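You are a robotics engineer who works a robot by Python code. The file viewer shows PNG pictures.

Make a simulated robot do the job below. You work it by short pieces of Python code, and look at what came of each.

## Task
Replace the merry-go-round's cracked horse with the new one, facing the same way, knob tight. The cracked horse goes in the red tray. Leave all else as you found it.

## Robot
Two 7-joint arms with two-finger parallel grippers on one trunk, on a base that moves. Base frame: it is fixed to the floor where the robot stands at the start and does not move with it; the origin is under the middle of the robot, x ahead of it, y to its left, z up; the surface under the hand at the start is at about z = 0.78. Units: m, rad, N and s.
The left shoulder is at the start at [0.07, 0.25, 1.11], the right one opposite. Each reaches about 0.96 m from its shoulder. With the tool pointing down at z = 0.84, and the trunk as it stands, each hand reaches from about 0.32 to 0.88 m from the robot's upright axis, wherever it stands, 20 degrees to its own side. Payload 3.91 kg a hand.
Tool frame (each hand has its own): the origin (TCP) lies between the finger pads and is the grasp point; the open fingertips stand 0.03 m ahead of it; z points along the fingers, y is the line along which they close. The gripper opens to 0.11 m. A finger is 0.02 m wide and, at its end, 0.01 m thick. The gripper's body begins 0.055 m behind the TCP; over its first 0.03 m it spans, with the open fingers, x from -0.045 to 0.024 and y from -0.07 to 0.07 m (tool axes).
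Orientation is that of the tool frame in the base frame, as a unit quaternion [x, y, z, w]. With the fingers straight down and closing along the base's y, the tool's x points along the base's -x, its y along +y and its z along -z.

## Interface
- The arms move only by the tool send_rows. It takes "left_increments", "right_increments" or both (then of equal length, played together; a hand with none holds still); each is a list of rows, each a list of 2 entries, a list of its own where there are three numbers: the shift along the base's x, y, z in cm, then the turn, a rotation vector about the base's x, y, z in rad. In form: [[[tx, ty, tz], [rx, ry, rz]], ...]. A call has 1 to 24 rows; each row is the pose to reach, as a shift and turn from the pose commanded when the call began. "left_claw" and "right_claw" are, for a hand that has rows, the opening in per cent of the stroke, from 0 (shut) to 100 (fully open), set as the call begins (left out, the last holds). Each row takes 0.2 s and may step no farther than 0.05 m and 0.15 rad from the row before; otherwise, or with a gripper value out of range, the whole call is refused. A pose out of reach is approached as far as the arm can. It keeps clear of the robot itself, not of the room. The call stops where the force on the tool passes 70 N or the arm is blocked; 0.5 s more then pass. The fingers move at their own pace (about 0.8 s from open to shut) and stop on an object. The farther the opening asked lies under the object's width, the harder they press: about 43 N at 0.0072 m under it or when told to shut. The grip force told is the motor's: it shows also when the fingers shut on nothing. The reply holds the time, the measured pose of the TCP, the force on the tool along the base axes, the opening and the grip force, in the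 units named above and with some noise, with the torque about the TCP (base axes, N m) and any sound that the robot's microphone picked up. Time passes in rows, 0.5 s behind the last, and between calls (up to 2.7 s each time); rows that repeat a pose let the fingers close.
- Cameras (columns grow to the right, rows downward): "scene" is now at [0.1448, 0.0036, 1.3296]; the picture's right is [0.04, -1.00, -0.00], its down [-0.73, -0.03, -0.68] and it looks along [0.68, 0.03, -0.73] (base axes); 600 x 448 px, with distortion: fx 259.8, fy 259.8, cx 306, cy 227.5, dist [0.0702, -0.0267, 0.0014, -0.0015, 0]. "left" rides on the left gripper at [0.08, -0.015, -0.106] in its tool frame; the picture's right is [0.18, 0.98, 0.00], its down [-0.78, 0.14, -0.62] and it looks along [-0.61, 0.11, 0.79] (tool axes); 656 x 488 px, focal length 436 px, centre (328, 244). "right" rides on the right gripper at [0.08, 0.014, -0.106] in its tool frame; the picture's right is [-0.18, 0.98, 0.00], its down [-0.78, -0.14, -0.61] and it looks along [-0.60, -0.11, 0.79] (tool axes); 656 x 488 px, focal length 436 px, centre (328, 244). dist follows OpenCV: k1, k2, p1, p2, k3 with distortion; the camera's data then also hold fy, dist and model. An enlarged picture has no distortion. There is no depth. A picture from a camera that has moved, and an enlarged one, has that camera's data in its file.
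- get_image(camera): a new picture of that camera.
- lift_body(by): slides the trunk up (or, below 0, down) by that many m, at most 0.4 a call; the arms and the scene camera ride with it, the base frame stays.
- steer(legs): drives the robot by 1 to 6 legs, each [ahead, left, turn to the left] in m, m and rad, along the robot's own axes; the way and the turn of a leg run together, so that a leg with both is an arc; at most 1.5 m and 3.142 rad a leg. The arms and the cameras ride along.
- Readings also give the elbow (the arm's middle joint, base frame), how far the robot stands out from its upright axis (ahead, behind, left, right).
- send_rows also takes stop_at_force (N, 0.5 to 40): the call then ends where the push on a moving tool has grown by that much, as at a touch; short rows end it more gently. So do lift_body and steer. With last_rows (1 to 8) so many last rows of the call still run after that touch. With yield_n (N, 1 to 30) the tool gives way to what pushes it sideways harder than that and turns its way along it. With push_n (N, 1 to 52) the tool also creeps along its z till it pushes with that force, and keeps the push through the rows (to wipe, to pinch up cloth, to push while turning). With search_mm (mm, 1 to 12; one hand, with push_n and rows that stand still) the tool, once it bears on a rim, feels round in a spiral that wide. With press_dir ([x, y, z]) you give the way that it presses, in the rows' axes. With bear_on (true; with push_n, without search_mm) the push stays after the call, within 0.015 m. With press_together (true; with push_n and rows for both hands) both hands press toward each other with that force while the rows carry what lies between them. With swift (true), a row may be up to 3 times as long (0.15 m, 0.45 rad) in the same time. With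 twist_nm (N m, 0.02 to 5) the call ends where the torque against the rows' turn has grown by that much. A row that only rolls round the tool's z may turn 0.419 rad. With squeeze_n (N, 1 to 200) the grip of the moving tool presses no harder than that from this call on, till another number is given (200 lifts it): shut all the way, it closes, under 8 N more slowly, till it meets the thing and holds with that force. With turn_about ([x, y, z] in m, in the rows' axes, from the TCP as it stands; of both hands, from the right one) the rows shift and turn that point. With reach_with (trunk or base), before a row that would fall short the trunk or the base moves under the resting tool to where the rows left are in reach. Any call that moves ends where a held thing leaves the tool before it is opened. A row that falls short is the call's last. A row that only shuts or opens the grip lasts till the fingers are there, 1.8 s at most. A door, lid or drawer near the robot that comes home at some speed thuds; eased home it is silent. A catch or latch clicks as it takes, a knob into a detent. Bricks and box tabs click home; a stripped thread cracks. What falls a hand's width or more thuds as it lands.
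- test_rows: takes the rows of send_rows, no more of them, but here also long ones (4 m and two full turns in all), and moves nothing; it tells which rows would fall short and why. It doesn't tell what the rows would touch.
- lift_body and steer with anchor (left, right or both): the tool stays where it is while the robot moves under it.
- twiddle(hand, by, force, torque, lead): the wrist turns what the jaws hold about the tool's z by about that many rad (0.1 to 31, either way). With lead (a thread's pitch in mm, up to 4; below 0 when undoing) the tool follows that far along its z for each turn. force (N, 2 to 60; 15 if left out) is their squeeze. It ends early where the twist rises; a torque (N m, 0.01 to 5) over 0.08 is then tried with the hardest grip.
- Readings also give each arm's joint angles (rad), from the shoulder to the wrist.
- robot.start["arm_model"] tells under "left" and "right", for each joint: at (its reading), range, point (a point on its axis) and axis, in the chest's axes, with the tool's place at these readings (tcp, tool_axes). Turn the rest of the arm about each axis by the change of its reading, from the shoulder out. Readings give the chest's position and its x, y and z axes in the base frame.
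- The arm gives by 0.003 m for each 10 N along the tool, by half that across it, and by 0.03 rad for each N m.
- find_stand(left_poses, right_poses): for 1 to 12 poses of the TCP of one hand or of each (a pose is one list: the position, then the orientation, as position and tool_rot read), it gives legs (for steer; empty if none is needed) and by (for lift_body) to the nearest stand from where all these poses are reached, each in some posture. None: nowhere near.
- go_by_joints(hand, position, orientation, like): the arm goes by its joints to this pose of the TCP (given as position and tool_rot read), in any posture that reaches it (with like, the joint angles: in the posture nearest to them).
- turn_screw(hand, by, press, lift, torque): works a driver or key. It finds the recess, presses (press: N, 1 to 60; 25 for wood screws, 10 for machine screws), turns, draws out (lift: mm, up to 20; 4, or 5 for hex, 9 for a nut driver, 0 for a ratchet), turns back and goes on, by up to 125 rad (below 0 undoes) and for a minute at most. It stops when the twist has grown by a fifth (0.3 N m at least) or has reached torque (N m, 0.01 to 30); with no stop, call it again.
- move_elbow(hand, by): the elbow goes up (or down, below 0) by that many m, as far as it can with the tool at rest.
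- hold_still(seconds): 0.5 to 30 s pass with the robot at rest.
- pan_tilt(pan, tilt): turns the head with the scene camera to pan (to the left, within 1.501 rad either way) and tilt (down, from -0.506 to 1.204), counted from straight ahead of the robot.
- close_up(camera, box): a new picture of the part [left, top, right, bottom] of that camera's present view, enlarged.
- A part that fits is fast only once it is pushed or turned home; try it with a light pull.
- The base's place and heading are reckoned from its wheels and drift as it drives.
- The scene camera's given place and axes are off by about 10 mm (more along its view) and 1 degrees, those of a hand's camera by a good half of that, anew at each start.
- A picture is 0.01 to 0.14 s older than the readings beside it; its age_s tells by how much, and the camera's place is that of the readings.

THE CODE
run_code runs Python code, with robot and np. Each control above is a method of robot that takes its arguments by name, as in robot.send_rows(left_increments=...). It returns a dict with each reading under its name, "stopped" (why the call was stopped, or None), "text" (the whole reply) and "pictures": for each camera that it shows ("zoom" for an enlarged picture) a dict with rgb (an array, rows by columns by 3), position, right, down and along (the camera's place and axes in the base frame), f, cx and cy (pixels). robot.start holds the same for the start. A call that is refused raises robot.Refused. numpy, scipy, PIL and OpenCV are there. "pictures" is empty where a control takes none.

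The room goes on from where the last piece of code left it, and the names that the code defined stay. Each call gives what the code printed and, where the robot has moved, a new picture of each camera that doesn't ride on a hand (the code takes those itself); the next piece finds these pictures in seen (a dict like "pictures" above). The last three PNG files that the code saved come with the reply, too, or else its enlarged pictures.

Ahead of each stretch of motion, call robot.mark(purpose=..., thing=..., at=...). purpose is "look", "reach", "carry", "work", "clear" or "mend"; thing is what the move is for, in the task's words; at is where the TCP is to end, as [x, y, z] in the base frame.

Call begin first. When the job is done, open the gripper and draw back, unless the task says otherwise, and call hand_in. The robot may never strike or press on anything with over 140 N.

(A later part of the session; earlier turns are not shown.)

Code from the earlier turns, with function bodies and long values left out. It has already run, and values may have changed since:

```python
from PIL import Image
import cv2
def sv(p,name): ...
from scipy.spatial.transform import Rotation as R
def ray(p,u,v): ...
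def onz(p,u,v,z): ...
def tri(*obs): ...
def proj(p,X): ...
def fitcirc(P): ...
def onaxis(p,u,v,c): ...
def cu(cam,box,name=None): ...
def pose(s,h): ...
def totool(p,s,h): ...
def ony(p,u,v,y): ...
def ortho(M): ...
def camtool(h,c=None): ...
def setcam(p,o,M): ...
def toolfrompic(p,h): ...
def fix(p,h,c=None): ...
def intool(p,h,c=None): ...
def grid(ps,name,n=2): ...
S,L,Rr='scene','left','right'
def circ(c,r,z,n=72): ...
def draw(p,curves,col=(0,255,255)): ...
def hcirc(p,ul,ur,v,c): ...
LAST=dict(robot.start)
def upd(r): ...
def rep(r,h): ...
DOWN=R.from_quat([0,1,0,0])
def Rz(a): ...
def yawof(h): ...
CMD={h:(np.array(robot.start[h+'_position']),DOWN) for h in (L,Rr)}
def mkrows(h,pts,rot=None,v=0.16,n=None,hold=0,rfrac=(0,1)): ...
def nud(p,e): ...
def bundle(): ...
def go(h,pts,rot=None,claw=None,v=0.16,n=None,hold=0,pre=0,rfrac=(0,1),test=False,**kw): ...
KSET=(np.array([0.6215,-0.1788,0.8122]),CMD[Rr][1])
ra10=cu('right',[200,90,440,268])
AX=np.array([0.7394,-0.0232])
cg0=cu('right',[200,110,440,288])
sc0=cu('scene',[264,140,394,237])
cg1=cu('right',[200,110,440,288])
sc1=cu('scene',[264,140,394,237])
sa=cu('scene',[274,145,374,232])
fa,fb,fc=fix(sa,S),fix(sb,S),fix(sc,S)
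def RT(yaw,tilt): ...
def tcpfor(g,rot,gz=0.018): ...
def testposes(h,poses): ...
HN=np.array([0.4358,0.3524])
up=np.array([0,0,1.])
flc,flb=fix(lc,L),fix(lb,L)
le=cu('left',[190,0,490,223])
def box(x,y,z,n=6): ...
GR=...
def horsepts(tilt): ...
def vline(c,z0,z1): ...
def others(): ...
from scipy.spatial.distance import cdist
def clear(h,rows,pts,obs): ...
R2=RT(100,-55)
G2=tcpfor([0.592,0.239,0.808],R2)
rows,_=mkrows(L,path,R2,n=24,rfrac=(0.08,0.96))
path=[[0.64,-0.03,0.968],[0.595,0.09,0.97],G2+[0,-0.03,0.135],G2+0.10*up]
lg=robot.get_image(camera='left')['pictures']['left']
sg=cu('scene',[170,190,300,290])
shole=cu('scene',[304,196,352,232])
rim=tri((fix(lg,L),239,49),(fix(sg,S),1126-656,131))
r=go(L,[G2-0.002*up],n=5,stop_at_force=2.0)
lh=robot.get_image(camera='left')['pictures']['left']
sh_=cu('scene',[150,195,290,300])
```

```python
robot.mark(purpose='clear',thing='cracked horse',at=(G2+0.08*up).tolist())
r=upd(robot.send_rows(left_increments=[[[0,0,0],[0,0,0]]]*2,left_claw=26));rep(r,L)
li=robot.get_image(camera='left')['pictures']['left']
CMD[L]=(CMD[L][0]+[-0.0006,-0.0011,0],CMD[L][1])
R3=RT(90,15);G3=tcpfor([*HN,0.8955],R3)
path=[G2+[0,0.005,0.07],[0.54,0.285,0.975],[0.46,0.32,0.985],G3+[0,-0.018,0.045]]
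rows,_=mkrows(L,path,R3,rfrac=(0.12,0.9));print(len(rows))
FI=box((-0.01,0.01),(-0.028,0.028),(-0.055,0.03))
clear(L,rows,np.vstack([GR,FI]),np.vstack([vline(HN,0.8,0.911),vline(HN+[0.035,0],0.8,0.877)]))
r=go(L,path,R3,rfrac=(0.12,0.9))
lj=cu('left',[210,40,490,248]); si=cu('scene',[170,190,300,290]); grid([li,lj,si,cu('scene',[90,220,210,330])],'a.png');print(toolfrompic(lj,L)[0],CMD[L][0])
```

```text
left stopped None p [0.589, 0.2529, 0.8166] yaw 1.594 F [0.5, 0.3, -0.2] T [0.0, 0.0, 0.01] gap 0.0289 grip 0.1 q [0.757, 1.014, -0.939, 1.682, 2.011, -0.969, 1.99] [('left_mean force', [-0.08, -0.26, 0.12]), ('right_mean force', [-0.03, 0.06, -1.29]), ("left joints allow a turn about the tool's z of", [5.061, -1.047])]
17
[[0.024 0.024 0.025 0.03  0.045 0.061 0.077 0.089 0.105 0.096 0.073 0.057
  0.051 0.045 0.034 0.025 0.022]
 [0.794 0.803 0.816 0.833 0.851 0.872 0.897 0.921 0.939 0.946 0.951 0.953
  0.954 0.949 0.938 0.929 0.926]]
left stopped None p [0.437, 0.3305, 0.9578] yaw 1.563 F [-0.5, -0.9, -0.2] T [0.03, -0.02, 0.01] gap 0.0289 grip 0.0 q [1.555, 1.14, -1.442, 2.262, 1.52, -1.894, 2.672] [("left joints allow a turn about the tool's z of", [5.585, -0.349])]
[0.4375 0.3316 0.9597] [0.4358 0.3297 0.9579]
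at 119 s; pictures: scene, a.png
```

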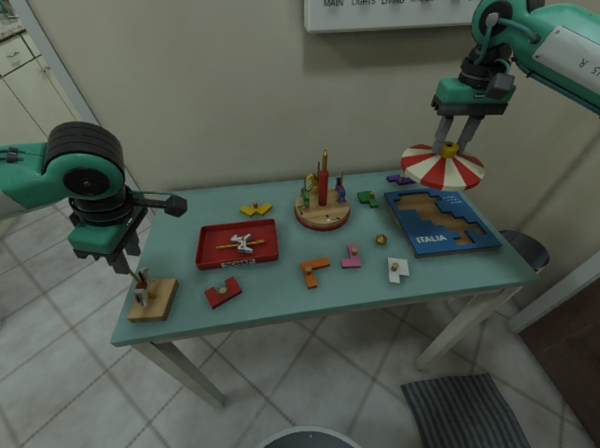

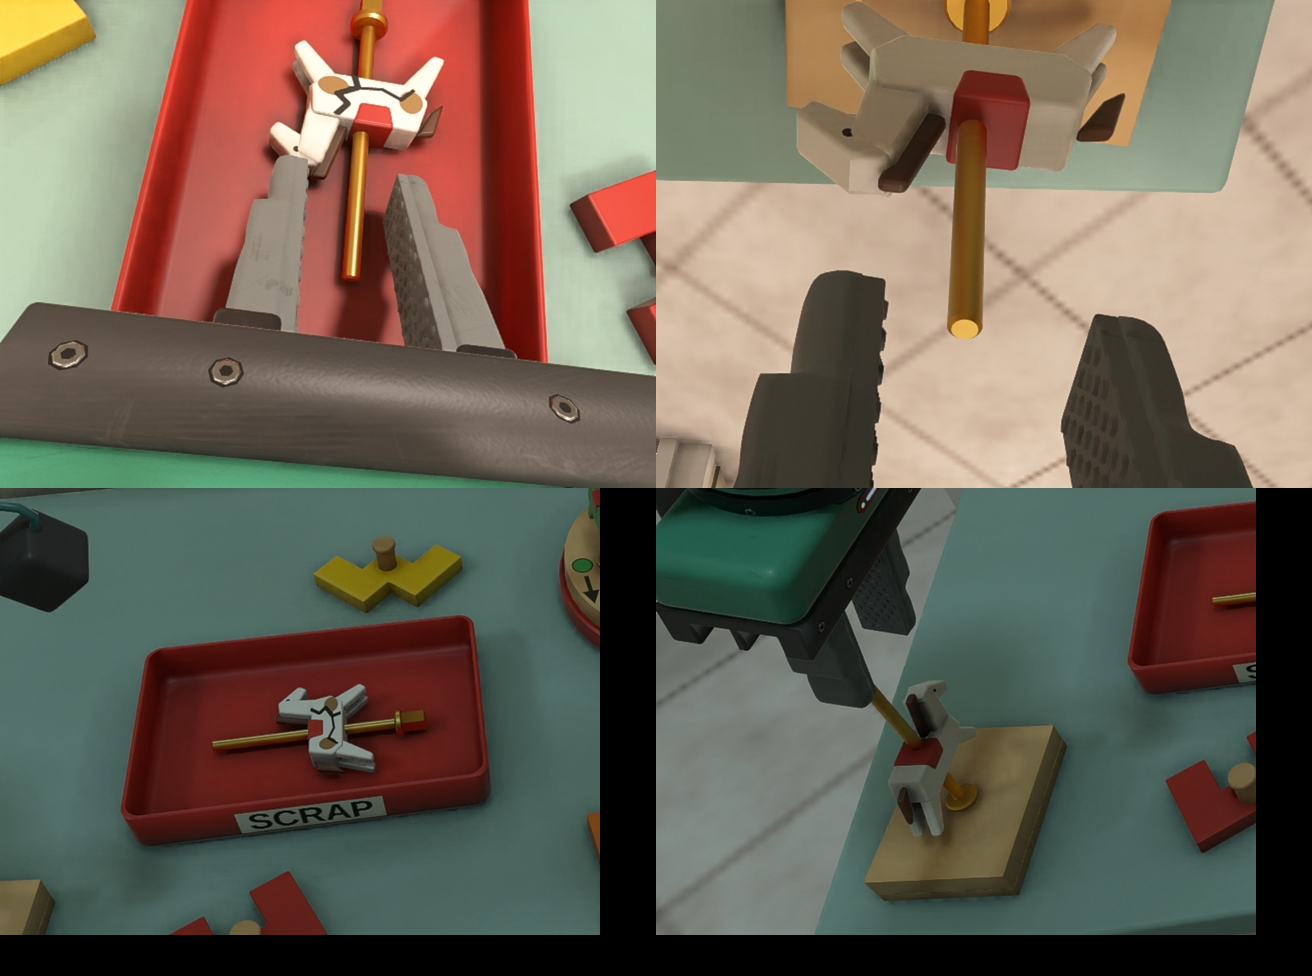

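```python
fj=fix(lj,L)
print('top',tri((fj,964.5-656,328),(fc,156,555-488)),onz(fj,964.5-656,328,0.911))
print('saddle',tri((fj,971-656,130),(fc,241,654-488)),onz(fj,971-656,130,0.8555))
print('flange',tri((fj,977-656,7),(fc,316,741-488)),onz(fj,977-656,7,0.802))
print('mane',tri((fj,893-656,186),(fc,233,578-488)))
a,b=onz(fj,1088-656,99,0.8535),onz(fj,873-656,83,0.8535);print(np.degrees(np.arctan2(*(b-a)[[1,0]])))
fh=fix(shole,S);Hc=np.array([onz(fh,u_,v_-488,0.808) for u_,v_ in [(267,729),(305,722),(314,748),(275,755)]]);print(Hc,Hc.mean(0),np.linalg.norm(Hc-np.roll(Hc,1,0),axis=1))
a,b=onz(fh,349,781-488,0.808),onz(fh,459,762-488,0.808);print('arrow',np.degrees(np.arctan2(*(b-a)[[1,0]])))
```

```text
top (array([0.4369, 0.3537, 0.9095]), [0.0004, 0.0004]) [0.4371 0.3528 0.911 ]
saddle (array([0.4369, 0.353 , 0.8547]), [0.001, 0.001]) [0.4372 0.3512 0.8555]
flange (array([0.4361, 0.3534, 0.8015]), [0.0002, 0.0002]) [0.4361 0.3534 0.802 ]
mane (array([0.4516, 0.3535, 0.8752]), [0.0002, 0.0002])
6.921186419043008
[[ 0.692  -0.0304  0.808 ]
 [ 0.6945 -0.0392  0.808 ]
 [ 0.686  -0.041   0.808 ]
 [ 0.6835 -0.032   0.808 ]] [ 0.689  -0.0356  0.808 ] [0.0086 0.0092 0.0087 0.0093]
arrow -75.26371056934195
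at 119 s; pictures: none, as the robot has not moved
```

```python
CMD[L]=(np.array([0.4372,0.331,0.9587]),R3);HN=np.array([0.4368,0.3532]);G3=tcpfor([*HN,0.895],R3)
robot.mark(purpose='reach',thing='new horse',at=G3.tolist())
r=go(L,[G3+[0,-0.005,0.018],G3],n=6)
lk=cu('left',[190,60,510,298]); print(toolfrompic(lk,L)[0],CMD[L][0])
t=intool(lk,L)
mid=np.array([[-s*np.sin(np.radians(15)),0,0.018-s*np.cos(np.radians(15))] for s in np.linspace(-0.093,0.0155,16)])
g=r['left_finger_gap']/2
grid([draw(t,[mid,[[sx*0.0097,sy*g,0.03] for sx in(-1,1) for sy in(-1,1)]]),cu('scene',[90,230,210,330])],'a.png')
```

```text
left stopped None p [0.4355, 0.3476, 0.9128] yaw 1.563 F [-0.2, 0.0, 0.1] T [-0.03, 0.01, 0.0] gap 0.0289 grip 0.1 q [1.464, 1.187, -1.485, 2.262, 1.403, -1.81, 2.628] [("left joints allow a turn about the tool's z of", [5.585, -0.349])]
[0.4366 0.3472 0.9126] [0.4368 0.3485 0.9124]
at 121 s; pictures: scene, a.png
```

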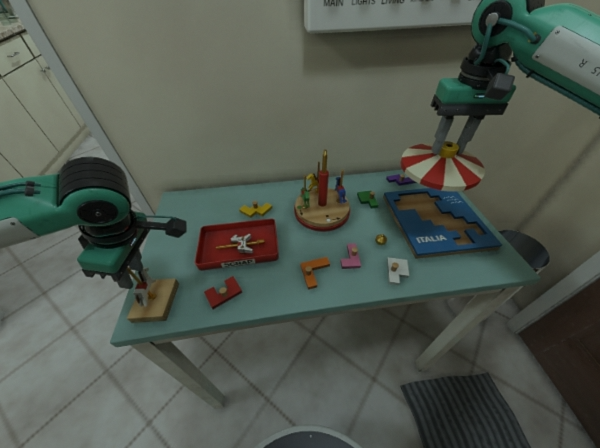

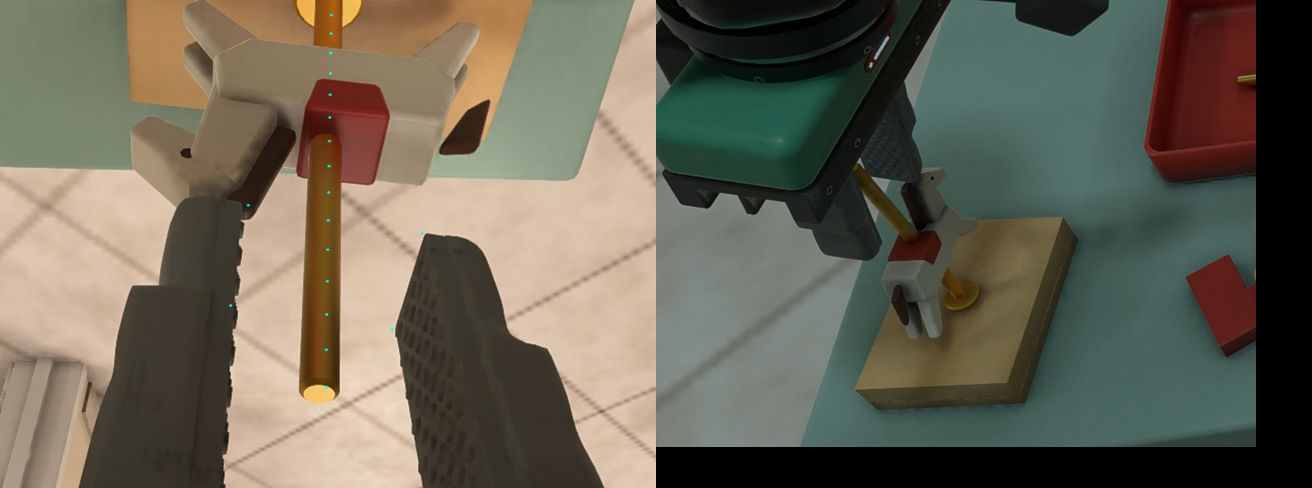

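```python
r=upd(robot.send_rows(left_increments=[[[0,0,0],[0,0,0]]]*2,left_claw=0,squeeze_n=35));rep(r,L)
NB=[250,10,450,159]
ll=cu('left',NB); NG=dict(LAST); print(toolfrompic(ll,L)[0])
if 0.002<r['left_finger_gap']<0.008:
    robot.mark(purpose='carry',thing='new horse',at=[0.6845,-0.037,0.9215])
    r=go(L,[G3+0.035*up],n=6,stop_at_force=8)
lm=cu('left',NB); sm_=cu('scene',[105,255,185,325]); grid([ll,lm,sm_],'a.png');print(toolfrompic(lm,L)[0])
```

```text
left stopped None p [0.4352, 0.3477, 0.9129] yaw 1.563 F [-0.2, -1.2, 0.3] T [0.0, 0.04, -0.01] gap 0.0049 grip 43.3 q [1.464, 1.19, -1.485, 2.264, 1.401, -1.808, 2.628] [('left_mean force', [0.09, -0.02, 0.13]), ('right_mean force', [0.02, -0.03, -1.46]), ("left joints allow a turn about the tool's z of", [5.585, -0.349])]
[0.436  0.3472 0.9128]
left stopped None p [0.4355, 0.3475, 0.9459] yaw 1.563 F [0.5, 0.9, 0.4] T [0.0, 0.02, 0.02] gap 0.0049 grip 42.9 q [1.515, 1.189, -1.433, 2.264, 1.477, -1.871, 2.623] [("left joints allow a turn about the tool's z of", [5.585, -0.349])]
[0.4361 0.348  0.9476]
at 124 s; pictures: scene, a.png
```

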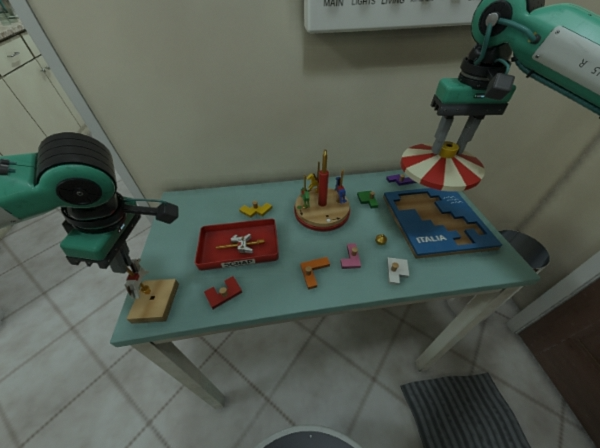

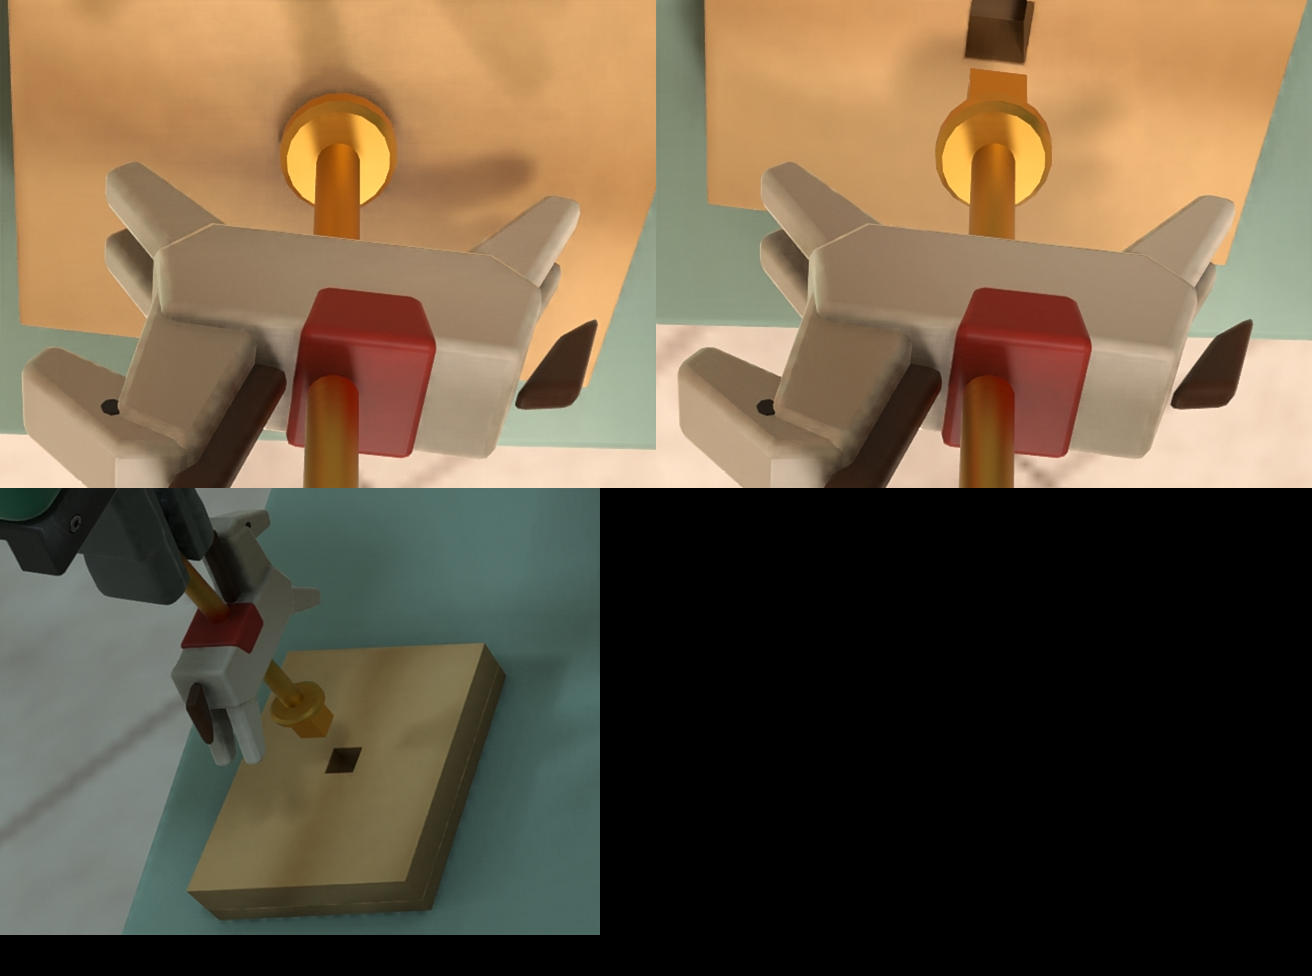

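```python
fm,fsm=fix(lm,L),fix(sm_,S)
A=tri((fm,971-656,68),(fsm,333,226));B=tri((fm,1027-656,74),(fsm,327,248));print(A,B,np.linalg.norm(A[0]-B[0]))
print('flange',tri((fm,993-656,158),(fsm,297,701-488)))
print('hole',tri((fm,964-656,57),(fsm,334,749-488)),tri((fm,1025-656,63),(fsm,325,774-488)))
def ang(p,a,b,z):
    a,b=onz(p,*a,z),onz(p,*b,z);return np.degrees(np.arctan2(*(b-a)[[1,0]]))
print('belly',ang(fm,(1146-656,254),(870-656,223),0.87),'stand edge',ang(fm,(1226-656,264),(709-656,203),0.799),'legs',ang(fm,(1218-656,195),(788-656,162),0.855))
print('stand edge scene',ang(fsm,(405,880-488),(484,643-488),0.799))
print('old belly',ang(fix(le,L),(480,151),(270,117),0.845), 'arrow',ang(flb,(974-656,63),(860-656,39),0.808))
tp,Rt=toolfrompic(lm,L);print((R.from_matrix(Rt)*R3.inv()).as_rotvec())
```

```text
(array([0.4402, 0.349 , 0.8205]), [0.0005, 0.0005]) (array([0.4322, 0.3481, 0.8201]), [0.0002, 0.0002]) 0.008083483839485211
flange (array([0.436 , 0.3528, 0.8361]), [0.0001, 0.0001])
hole (array([0.4397, 0.3588, 0.797 ]), [0.0005, 0.0005]) (array([0.43  , 0.3576, 0.7974]), [0.0004, 0.0004])
belly 4.66177083735632 stand edge 4.311196732326662 legs 6.922278069782269
stand edge scene 4.444397553787539
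old belly -72.83800485123886 arrow -75.80113509725999
[-0.0036 -0.0045 -0.0007]
at 124 s; pictures: none, as the robot has not moved
```

```python
CMD[L]=(np.array([0.4358,0.3476,0.9474]),R3)
R4=RT(10,15);T4=np.array([0.6841,-0.0362,0.943])
path=[[0.47,0.27,0.975],[0.59,0.02,0.978],[0.665,-0.036,0.965],T4]
rows,_=mkrows(L,path,R4,v=0.14,rfrac=(0.05,0.8));clear(L,rows,np.vstack([GR,horsepts(15)]),np.vstack([others(),circ([0.66,-0.27],0.083,1.0)]))
r=go(L,path,R4,v=0.14,rfrac=(0.05,0.8))
PB=[295,0,411,86]
ln=cu('left',PB); sn=cu('scene',[304,192,356,231]); grid([ln,sn,robot.get_image(camera='left')['pictures']['left'],cu('scene',[270,130,400,237])],'a.png');print(toolfrompic(ln,L)[0])
```

```text
[[0.315 0.31  0.304 0.298 0.293 0.27  0.246 0.216 0.183 0.149 0.12  0.098
  0.086 0.075 0.056 0.036 0.023 0.015 0.012 0.012]
 [0.816 0.82  0.827 0.835 0.841 0.843 0.844 0.844 0.845 0.845 0.845 0.846
  0.846 0.845 0.842 0.838 0.833 0.823 0.814 0.811]]
left stopped None p [0.6834, -0.0359, 0.9427] yaw 0.171 F [0.6, -0.1, 0.1] T [0.01, 0.04, -0.01] gap 0.0049 grip 43.8 q [1.606, 0.148, -1.569, 1.319, 1.346, -1.525, 1.347] [("left joints allow a turn about the tool's z of", [4.363, -1.745])]
[ 0.6857 -0.0357  0.9421]
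at 129 s; pictures: scene, a.png
```

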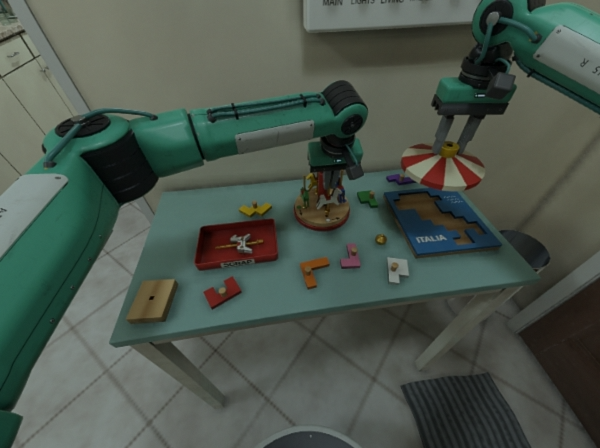

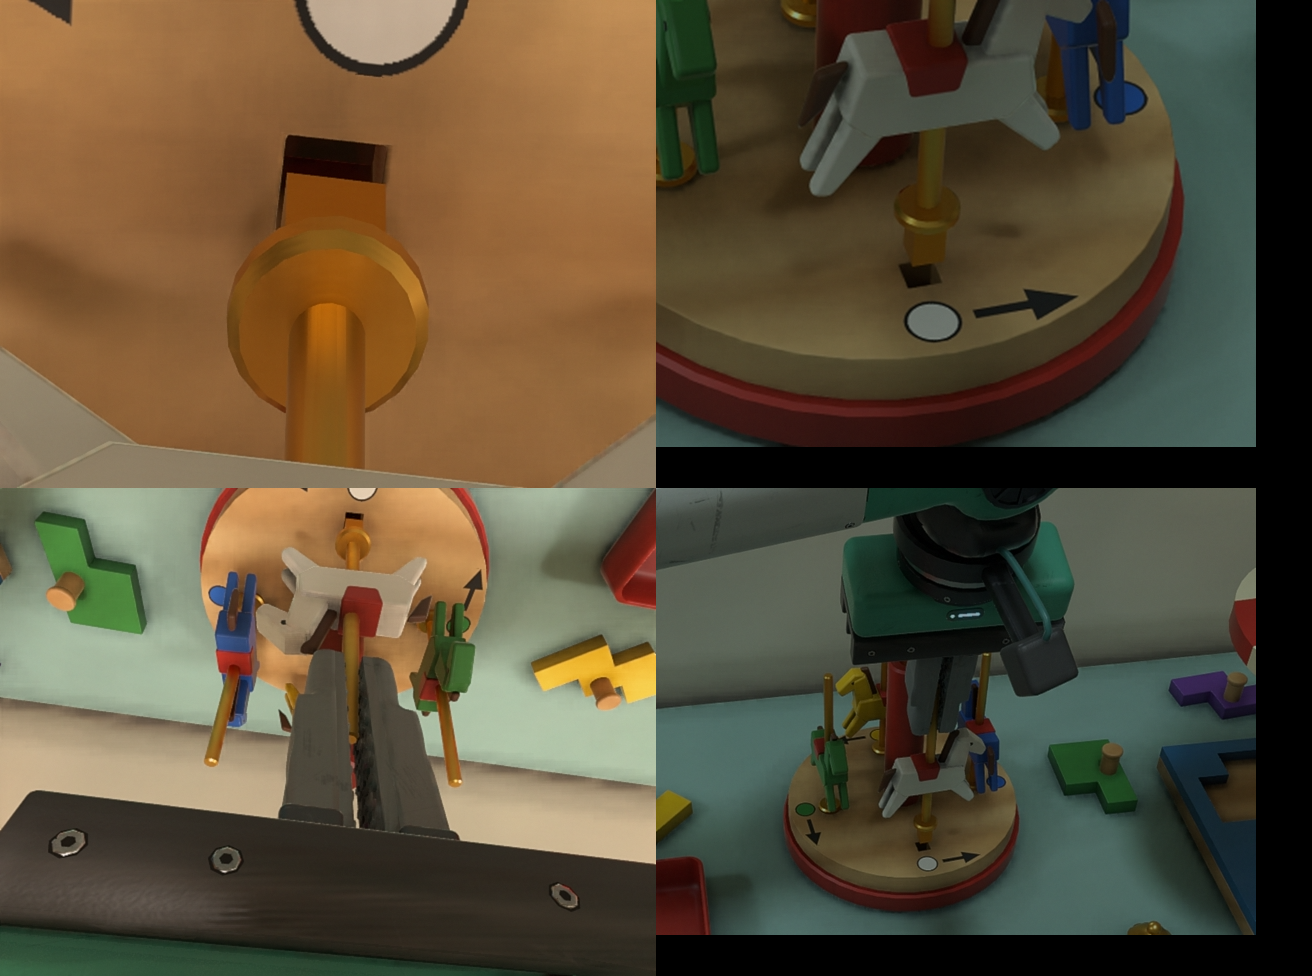

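```python
fn,fsn=fix(ln,L),fix(sn,S)
def crop(p,x0,y0,w,h,k): return cv2.resize(np.ascontiguousarray(p['rgb'][y0:y0+h,x0:x0+w]),None,fx=k,fy=k,interpolation=cv2.INTER_CUBIC)
Image.fromarray(np.hstack([crop(ln,260,120,150,125,4),np.clip(crop(sn,230,235,72,62,8).astype(float)*2,0,255).astype('uint8')[:496].repeat(1,0)[np.r_[0:496,[495]*4]]])).save('a.png')
pa=tri((fn,287,173),(fsn,944-656,260));pb=tri((fn,386,184),(fsn,911-656,266))
ha=tri((fn,286,135),(fsn,942-656,283));hb=tri((fn,392,146),(fsn,906-656,289))
print(pa,pb,ha,hb,sep='\n')
n_=np.array([np.cos(np.radians(15)),np.sin(np.radians(15)),0])
print('offset hole-peg',(ha[0]+hb[0])/2+0.0045*n_-((pa[0]+pb[0])/2+0.004*n_))
print(ang(fn,(386,184),(287,173),0.816),ang(fn,(392,146),(286,135),0.808))
```

```text
(array([ 0.6855, -0.0402,  0.8171]), [0.0009, 0.0009])
(array([ 0.6836, -0.0322,  0.8169]), [0.0009, 0.0009])
(array([ 0.6866, -0.0401,  0.8083]), [0.001, 0.001])
(array([ 0.6842, -0.0313,  0.8083]), [0.0009, 0.0009])
offset hole-peg [ 0.0013  0.0006 -0.0087]
-75.28395994754116 -74.83184207852435
at 129 s; pictures: a.png
```

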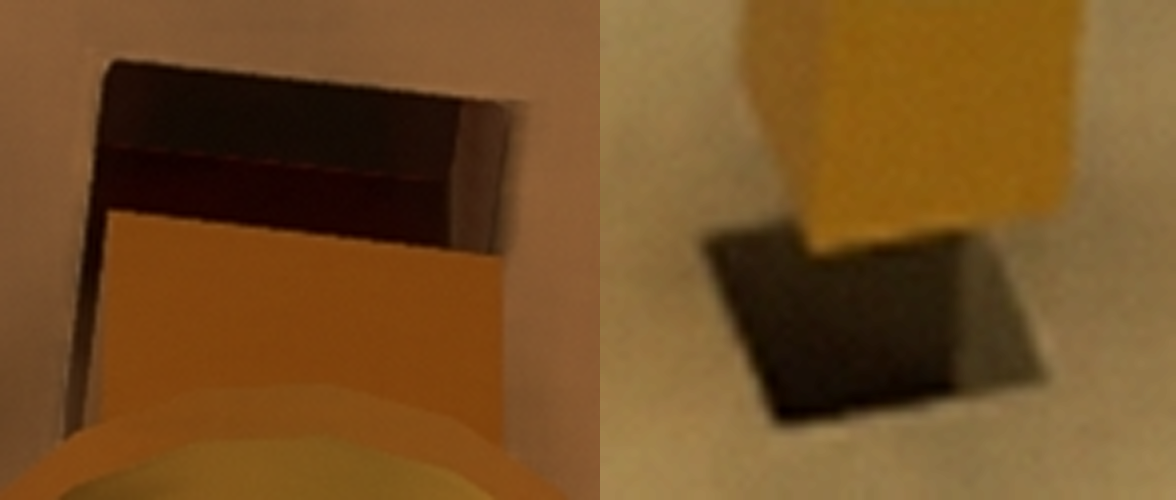

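```python
def offs(fn,fsn,P,Hh):
    pa=tri((fn,*P[0]),(fsn,*P[2]))[0];pb=tri((fn,*P[1]),(fsn,*P[3]))[0]
    ha=tri((fn,*Hh[0]),(fsn,*Hh[2]))[0];hb=tri((fn,*Hh[1]),(fsn,*Hh[3]))[0]
    print('widths',np.linalg.norm(pa-pb),np.linalg.norm(ha-hb),'z',pa[2],pb[2],ha[2],hb[2])
    return (ha+hb)/2+0.0043*n_-((pa+pb)/2+0.004*n_)
o=offs(fn,fsn,[(286.8,172.5),(385.5,184),(288.1,261.6),(256.3,267)],[(286.8,134.5),(388.8,145.8),(286.3,282.8),(251.9,288.8)]);print(o)
r=go(L,[CMD[L][0]+o+0.002*up],n=3)
lo=cu('left',PB); so=cu('scene',[304,192,356,231])
def pair(a,b,name='a.png'): Image.fromarray(np.hstack([np.clip(crop(a,260,120,150,124,4)*1.4,0,255).astype('uint8'),np.clip(crop(b,230,235,72,62,8).astype(float)*2,0,255).astype('uint8')])).save(name)
pair(lo,so)
```

```text
widths 0.008179294450388203 0.008758565606269487 z 0.8164078511114251 0.8166931417915715 0.8085588036775924 0.8085440121192798
[ 0.0009  0.0004 -0.008 ]
left stopped None p [0.6849, -0.0363, 0.9365] yaw 0.173 F [0.7, 0.3, -0.8] T [-0.01, -0.01, 0.04] gap 0.0049 grip 43.0 q [1.597, 0.148, -1.573, 1.319, 1.339, -1.52, 1.349] [("left joints allow a turn about the tool's z of", [4.363, -1.745])]
at 130 s; pictures: scene, a.png
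```

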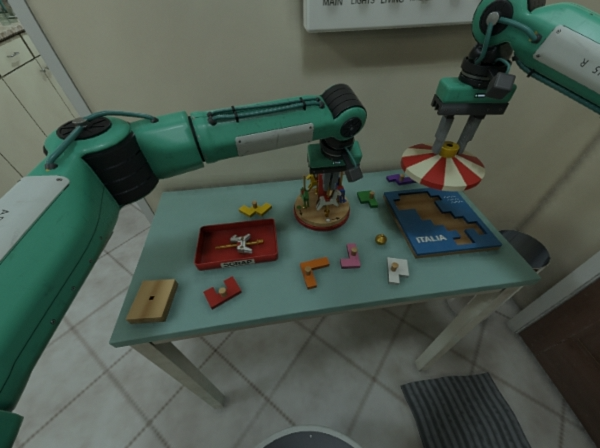

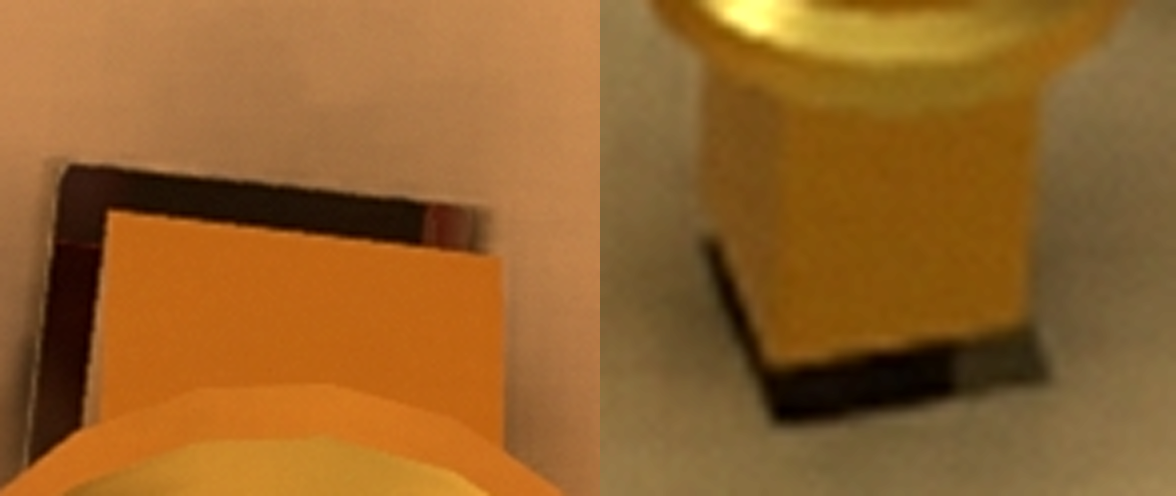

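```python
cl=lambda u,v:(260+u/4,120+v/4); cs=lambda u,v:(230+(u-600)/8,235+v/8)
lo2=cu('left',PB); so2=cu('scene',[304,192,356,231])
print(np.abs(crop(lo2,260,120,150,124,1).astype(float)-crop(lo,260,120,150,124,1)).mean())
o=offs(fix(lo,L),fix(so,S),[cl(107,210),cl(502,256),cs(1024,325),cs(768,368)],[cl(58,160),cl(482,207),cs(1052,380),cs(775,425)]);print(o)
pair(lo2,so2)
```

```text
8.557562724014337
widths 0.008218281284344875 0.008929988576254115 z 0.8111314921999875 0.8113031581227872 0.808142764626912 0.8084683119250979
[ 0.0009 -0.0005 -0.0029]
at 130 s; pictures: a.png
```

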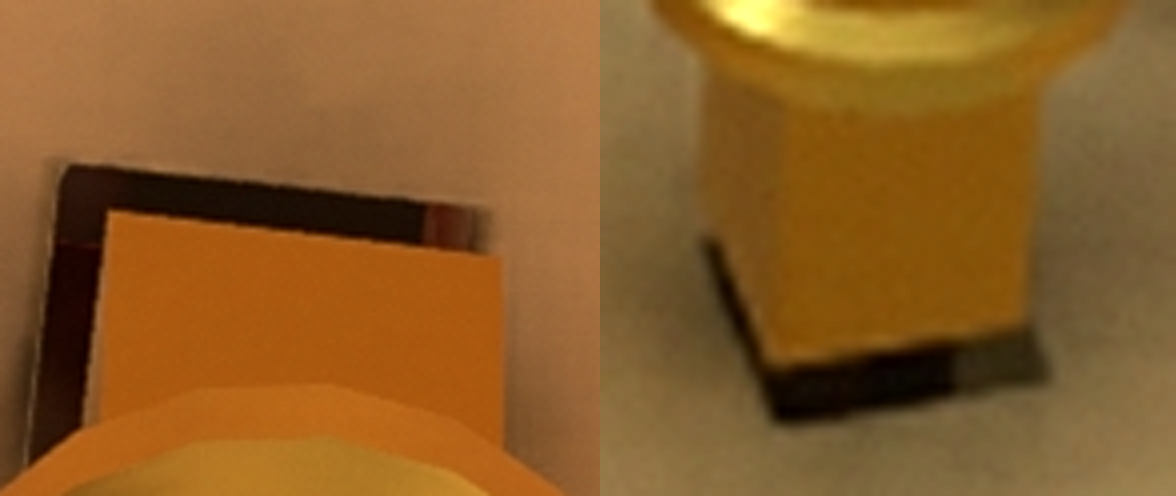

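```python
P0=CMD[L][0]+o; print('mouth',P0)
rows=[[[0.07,-0.04,-0.08],[0,0,0]],[[0.08,-0.05,-0.16],[0,0,0]]]+[[[0.08,-0.05,-z],[0,0,0]] for z in (0.26,0.38,0.52,0.7,0.95,1.2,1.4,1.55,1.7,1.82)]
r=upd(robot.send_rows(left_increments=rows,stop_at_force=3));rep(r,L)
lp=cu('left',PB); sp=cu('scene',[304,192,356,231]); grid([lp,sp],'a.png')
```

```text
mouth [ 0.6859 -0.0363  0.9341]
left stopped stopped in row 12 (left hand): the force on the tool changed by as much as was asked; the commanded pose now lies on the row's line, as far along as the tool got p [0.6857, -0.0366, 0.9215] yaw 0.173 F [0.8, 1.1, 1.2] T [-0.02, -0.04, -0.03] gap 0.0049 grip 43.1 q [1.576, 0.147, -1.58, 1.316, 1.319, -1.504, 1.351] [("left joints allow a turn about the tool's z of", [4.363, -1.745]), ('stopped in row 12 (left hand)', "the force on the tool changed by as much as was asked; the commanded pose now lies on the row's line, as far along as the tool got")]
at 133 s; pictures: scene, a.png
```

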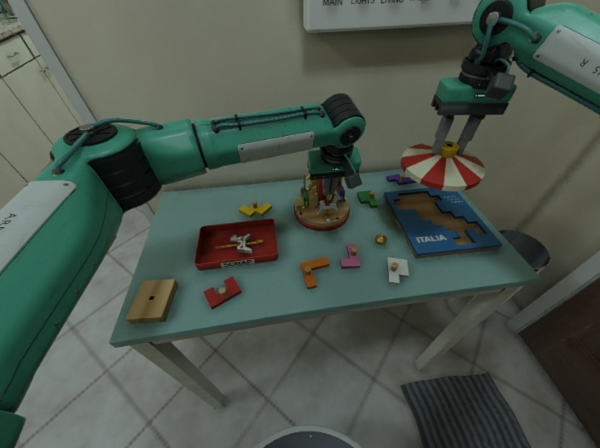

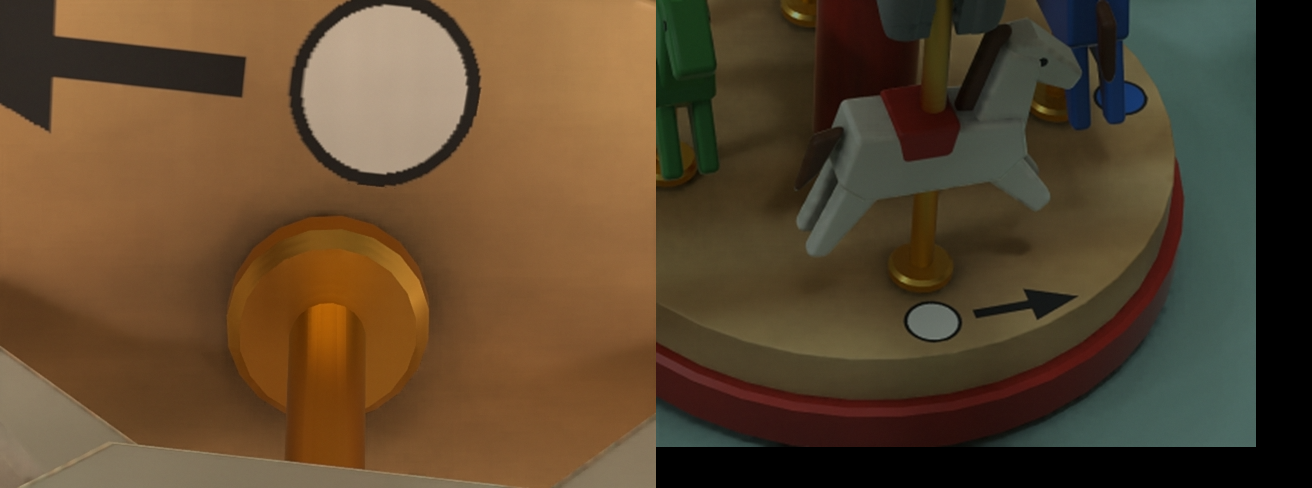

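```python
fl_=onaxis(fix(sp,S),921-656,266,[0.6891,-0.0357]);print('collar',fl_)
assert fl_[2]<0.8122
CMD[L]=(np.array([0.6857,-0.0364,0.9215]),R4)
robot.mark(purpose='clear',thing='new horse',at=[0.52,0.17,0.99])
r=upd(robot.send_rows(left_increments=[[[0,0,0],[0,0,0]]],left_claw=22));rep(r,L)
r=go(L,[[0.665,-0.04,0.955],[0.61,0.01,0.985],[0.52,0.17,0.99]],RT(0,15),v=0.14,rfrac=(0.3,1))
sq=cu('scene',[274,145,374,232]); grid([sa,sq],'a.png')
fq=fix(sq,S);print(onz(fa,305.5,26,0.9865),sq['position'],sa['position'],sq['along'],sa['along'])
```

```text
collar [ 0.6891 -0.0358  0.8108]
left stopped None p [0.6858, -0.0366, 0.9213] yaw 0.173 F [-0.8, 0.6, -0.9] T [0.01, 0.02, 0.02] gap 0.0248 grip 0.0 q [1.576, 0.147, -1.58, 1.314, 1.321, -1.504, 1.349] [('left_mean force', [0.38, 0.01, -0.1]), ('right_mean force', [0.03, -0.47, -1.38]), ("left joints allow a turn about the tool's z of", [4.363, -1.745])]
left stopped None p [0.5199, 0.1713, 0.9899] yaw 0.002 F [-0.9, -0.4, -0.2] T [-0.01, 0.01, 0.01] gap 0.0248 grip 0.0 q [1.656, 0.801, -1.473, 2.129, 1.445, -1.609, 1.318] [("left joints allow a turn about the tool's z of", [4.189, -1.745])]
[ 0.7377 -0.0226  0.9865] [0.1458 0.0036 1.3283] [0.1457 0.0037 1.3287] [ 0.6811  0.0289 -0.7316] [ 0.6811  0.0287 -0.7316]
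at 137 s; pictures: scene, a.png
```

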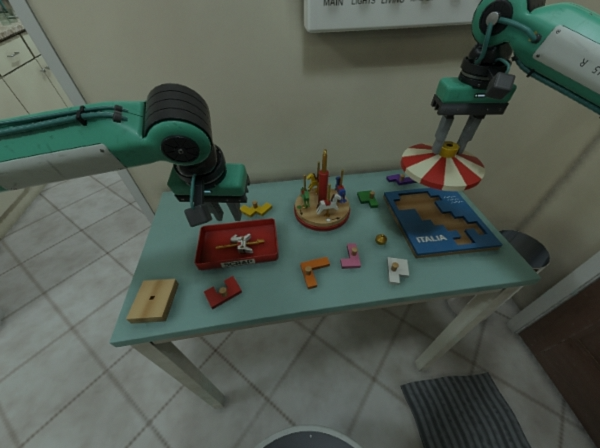

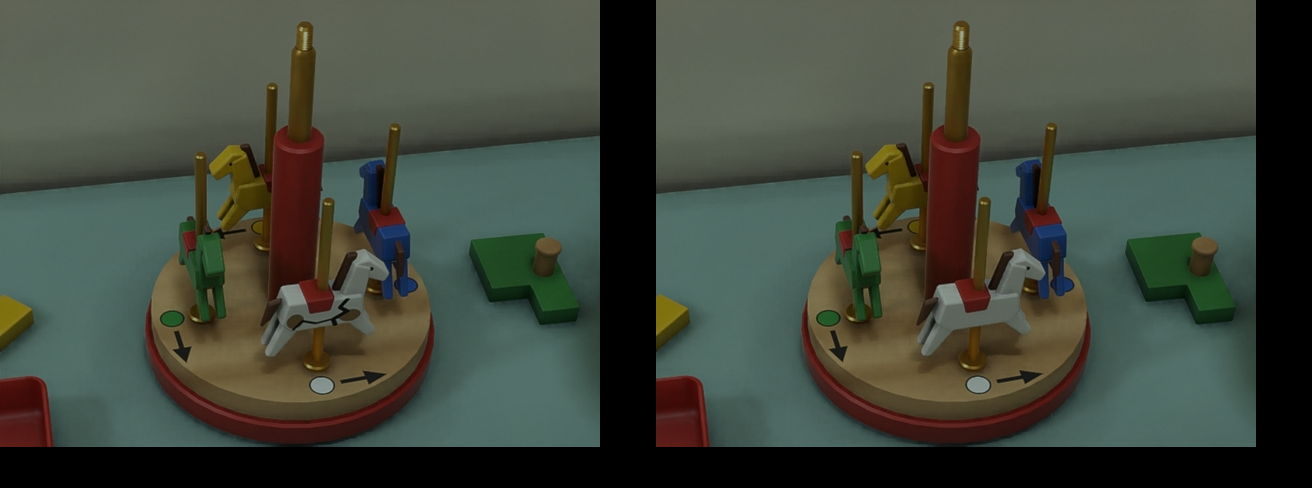

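```python
robot.mark(purpose='carry',thing='canopy',at=[*AX,0.9915])
r=go(Rr,[[0.71,-0.12,1.072],[*AX,1.072]],v=0.14)
cg2=cu('right',[200,110,440,288]); sc2=cu('scene',[264,140,394,237]); lq=robot.get_image(camera='left')['pictures']['left']; grid([cg1,cg2,sc1,sc2],'a.png')
def shift(a,b,x0,y0,w,h):
    g=lambda p:cv2.cvtColor(np.ascontiguousarray(p['rgb']).astype('uint8'),cv2.COLOR_RGB2GRAY).astype('float32')
    m=12;A=g(a)[y0:y0+h,x0:x0+w];B=g(b)[y0-m:y0+h+m,x0-m:x0+w+m]
    k=4;res=cv2.matchTemplate(cv2.resize(B,None,fx=k,fy=k,interpolation=cv2.INTER_CUBIC),cv2.resize(A,None,fx=k,fy=k,interpolation=cv2.INTER_CUBIC),cv2.TM_CCOEFF_NORMED)
    _,mx,_,loc=cv2.minMaxLoc(res);return loc[0]/k-m,loc[1]/k-m,round(mx,3)
print('canopy',shift(sc1,sc2,160,20,260,80),'deck',shift(sc1,sc2,260,355,120,50),'in hand',shift(cg1,cg2,180,60,260,300))
```

```text
right stopped None p [0.738, -0.0256, 1.0716] yaw 0.002 F [-0.4, -0.4, -0.9] T [0.01, -0.01, 0.03] gap 0.0345 grip 25.3 q [1.752, 0.091, -1.45, 0.86, -1.524, 1.789, -2.36] [("right joints allow a turn about the tool's z of", [5.411, -0.524])]
canopy (2.25, 1.75, 0.999) deck (-0.25, -0.25, 0.997) in hand (0.0, 0.25, 0.999)
at 140 s; pictures: scene, a.png
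```

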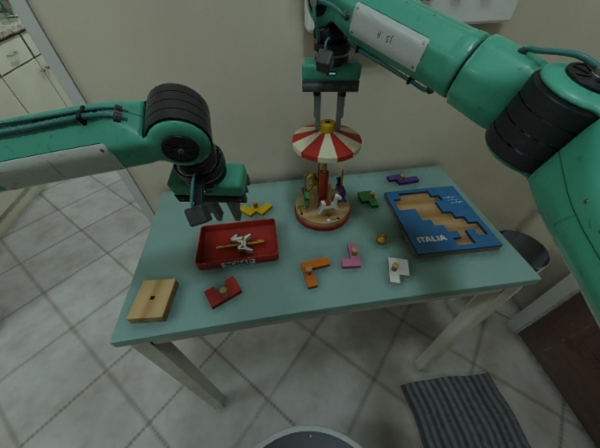

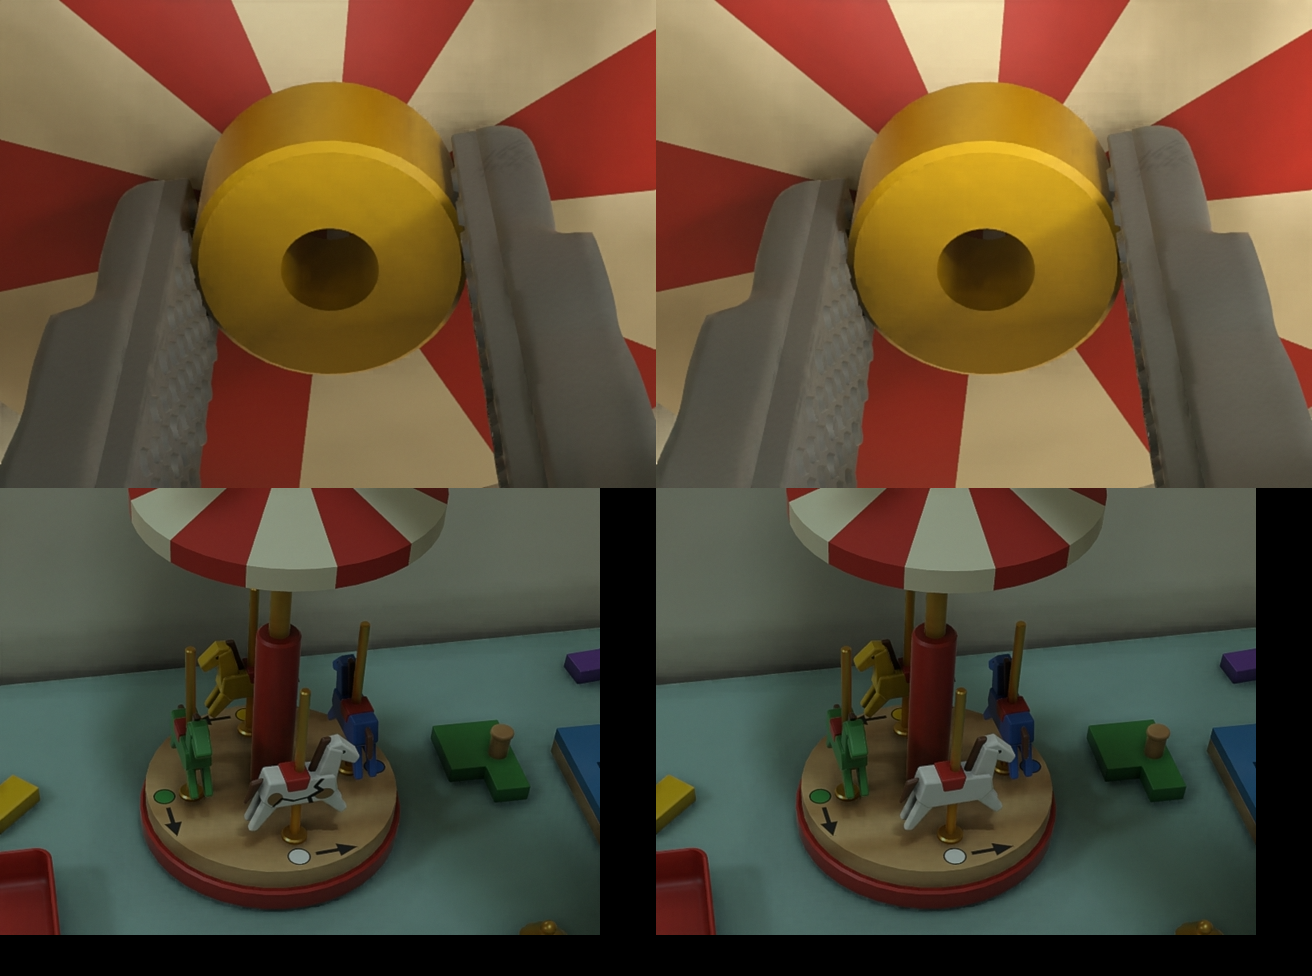

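```python
A2=AX+[0.0005,0.0012]
r=go(Rr,[[*A2,1.06],[*A2,0.9885]],n=16,stop_at_force=4)
cg3=cu('right',[200,110,440,288]); sc3=cu('scene',[264,140,394,237]); grid([cg0,cg3,sc0,sc3],'a.png')
print('canopy',shift(sc0,sc3,160,150,260,90),'deck',shift(sc0,sc3,260,355,120,50))
```

```text
right stopped stopped in row 16 (right hand): the force on the tool changed by as much as was asked; the commanded pose now lies on the row's line, as far along as the tool got p [0.7392, -0.0236, 0.9914] yaw 0.002 F [0.4, -0.1, 0.0] T [-0.02, 0.0, -0.03] gap 0.0345 grip 25.0 q [1.648, 0.12, -1.489, 0.935, -1.566, 1.686, -2.327] [("right joints allow a turn about the tool's z of", [5.236, -0.524]), ('stopped in row 16 (right hand)', "the force on the tool changed by as much as was asked; the commanded pose now lies on the row's line, as far along as the tool got")]
canopy (0.5, -0.25, 0.997) deck (-0.25, -0.25, 0.994)
at 144 s; pictures: scene, a.png
```

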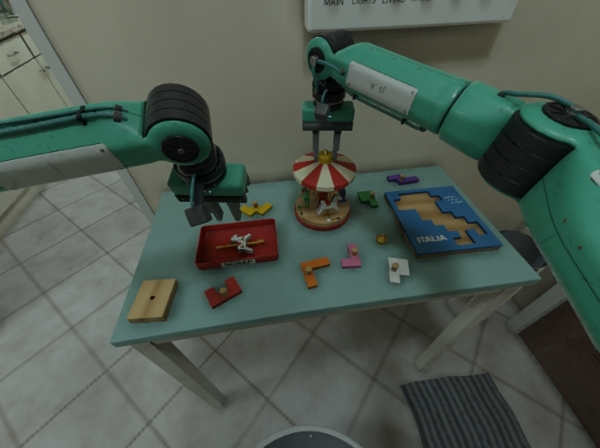

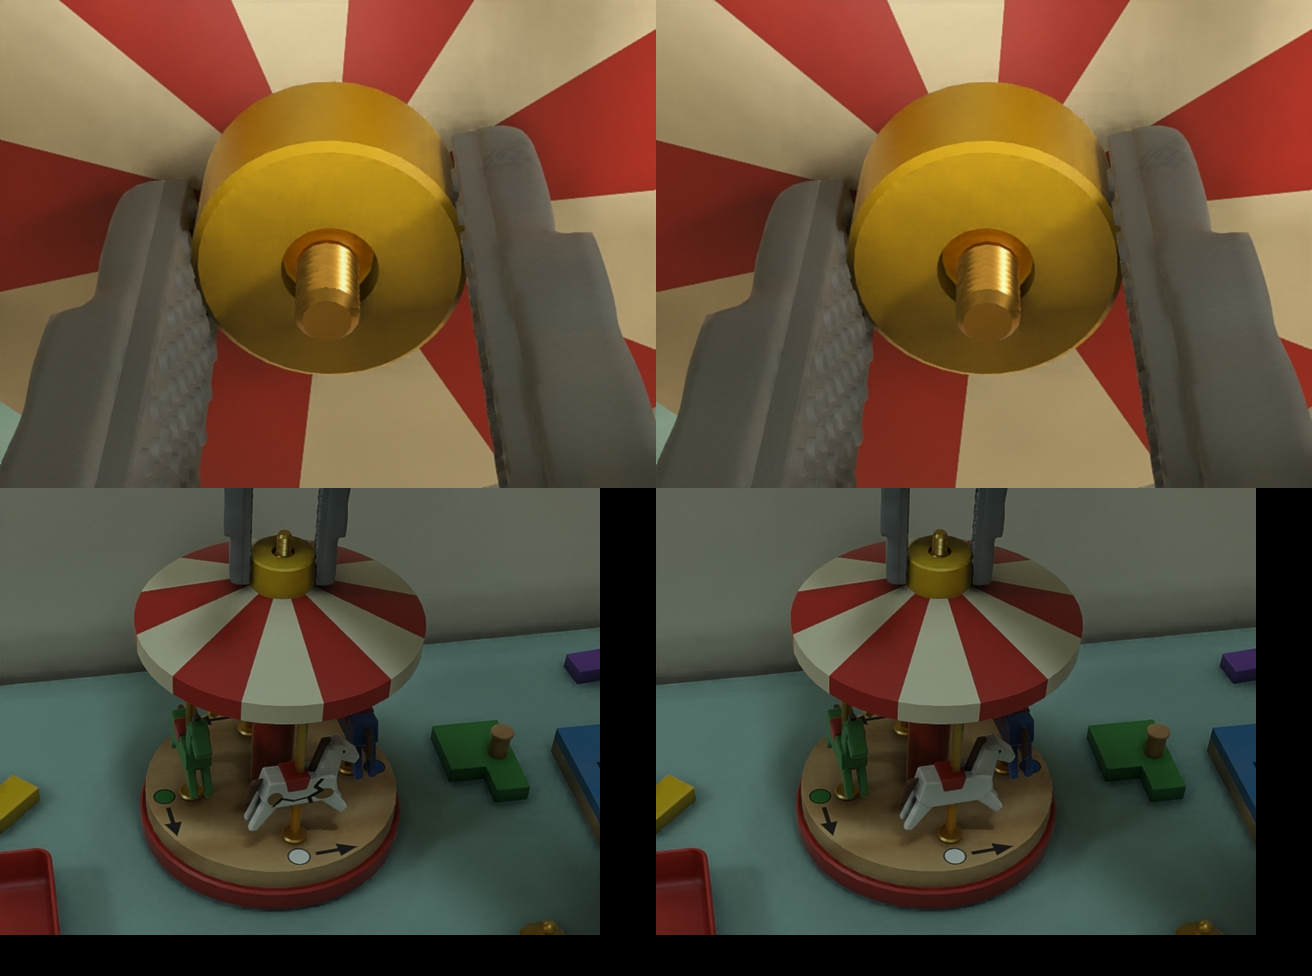

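```python
CMD[Rr]=(np.array([0.7392,-0.0232,0.9914]),DOWN)
robot.mark(purpose='clear',thing='canopy',at=[*AX,1.03])
r=upd(robot.send_rows(right_increments=[[[0,0,0],[0,0,0]]],right_claw=50));rep(r,Rr)
cg4=cu('right',[200,110,440,288])
K2=np.array([0.6198,-0.1793])
robot.mark(purpose='reach',thing='knob',at=[*K2,0.812])
r=go(Rr,[[*AX,1.03],[0.715,-0.055,1.048],[0.64,-0.155,1.02],[*K2,0.93],[*K2,0.8135]],rot=KSET[1],v=0.13,rfrac=(0.15,0.75))
rk=cu('right',[200,90,440,268]); grid([ra10,rk,cg4],'a.png');print(toolfrompic(rk,Rr)[0])
```

```text
right stopped None p [0.7379, -0.0243, 0.992] yaw 0.002 F [-0.2, -0.3, 0.5] T [0.0, 0.0, 0.05] gap 0.0556 grip 0.1 q [1.648, 0.122, -1.489, 0.937, -1.566, 1.688, -2.325] [('left_mean force', [0.41, 0.11, 0.3]), ('right_mean force', [-0.02, 0.06, 0.13]), ("right joints allow a turn about the tool's z of", [5.236, -0.524])]
right stopped None p [0.6215, -0.1776, 0.8133] yaw 0.307 F [0.1, -1.2, -0.7] T [-0.01, -0.02, 0.03] gap 0.0556 grip 0.1 q [1.384, 0.644, -1.567, 1.621, -1.73, 1.463, -2.466] [("right joints allow a turn about the tool's z of", [5.76, -0.524])]
[ 0.619  -0.1781  0.8138]
at 149 s; pictures: scene, a.png
```

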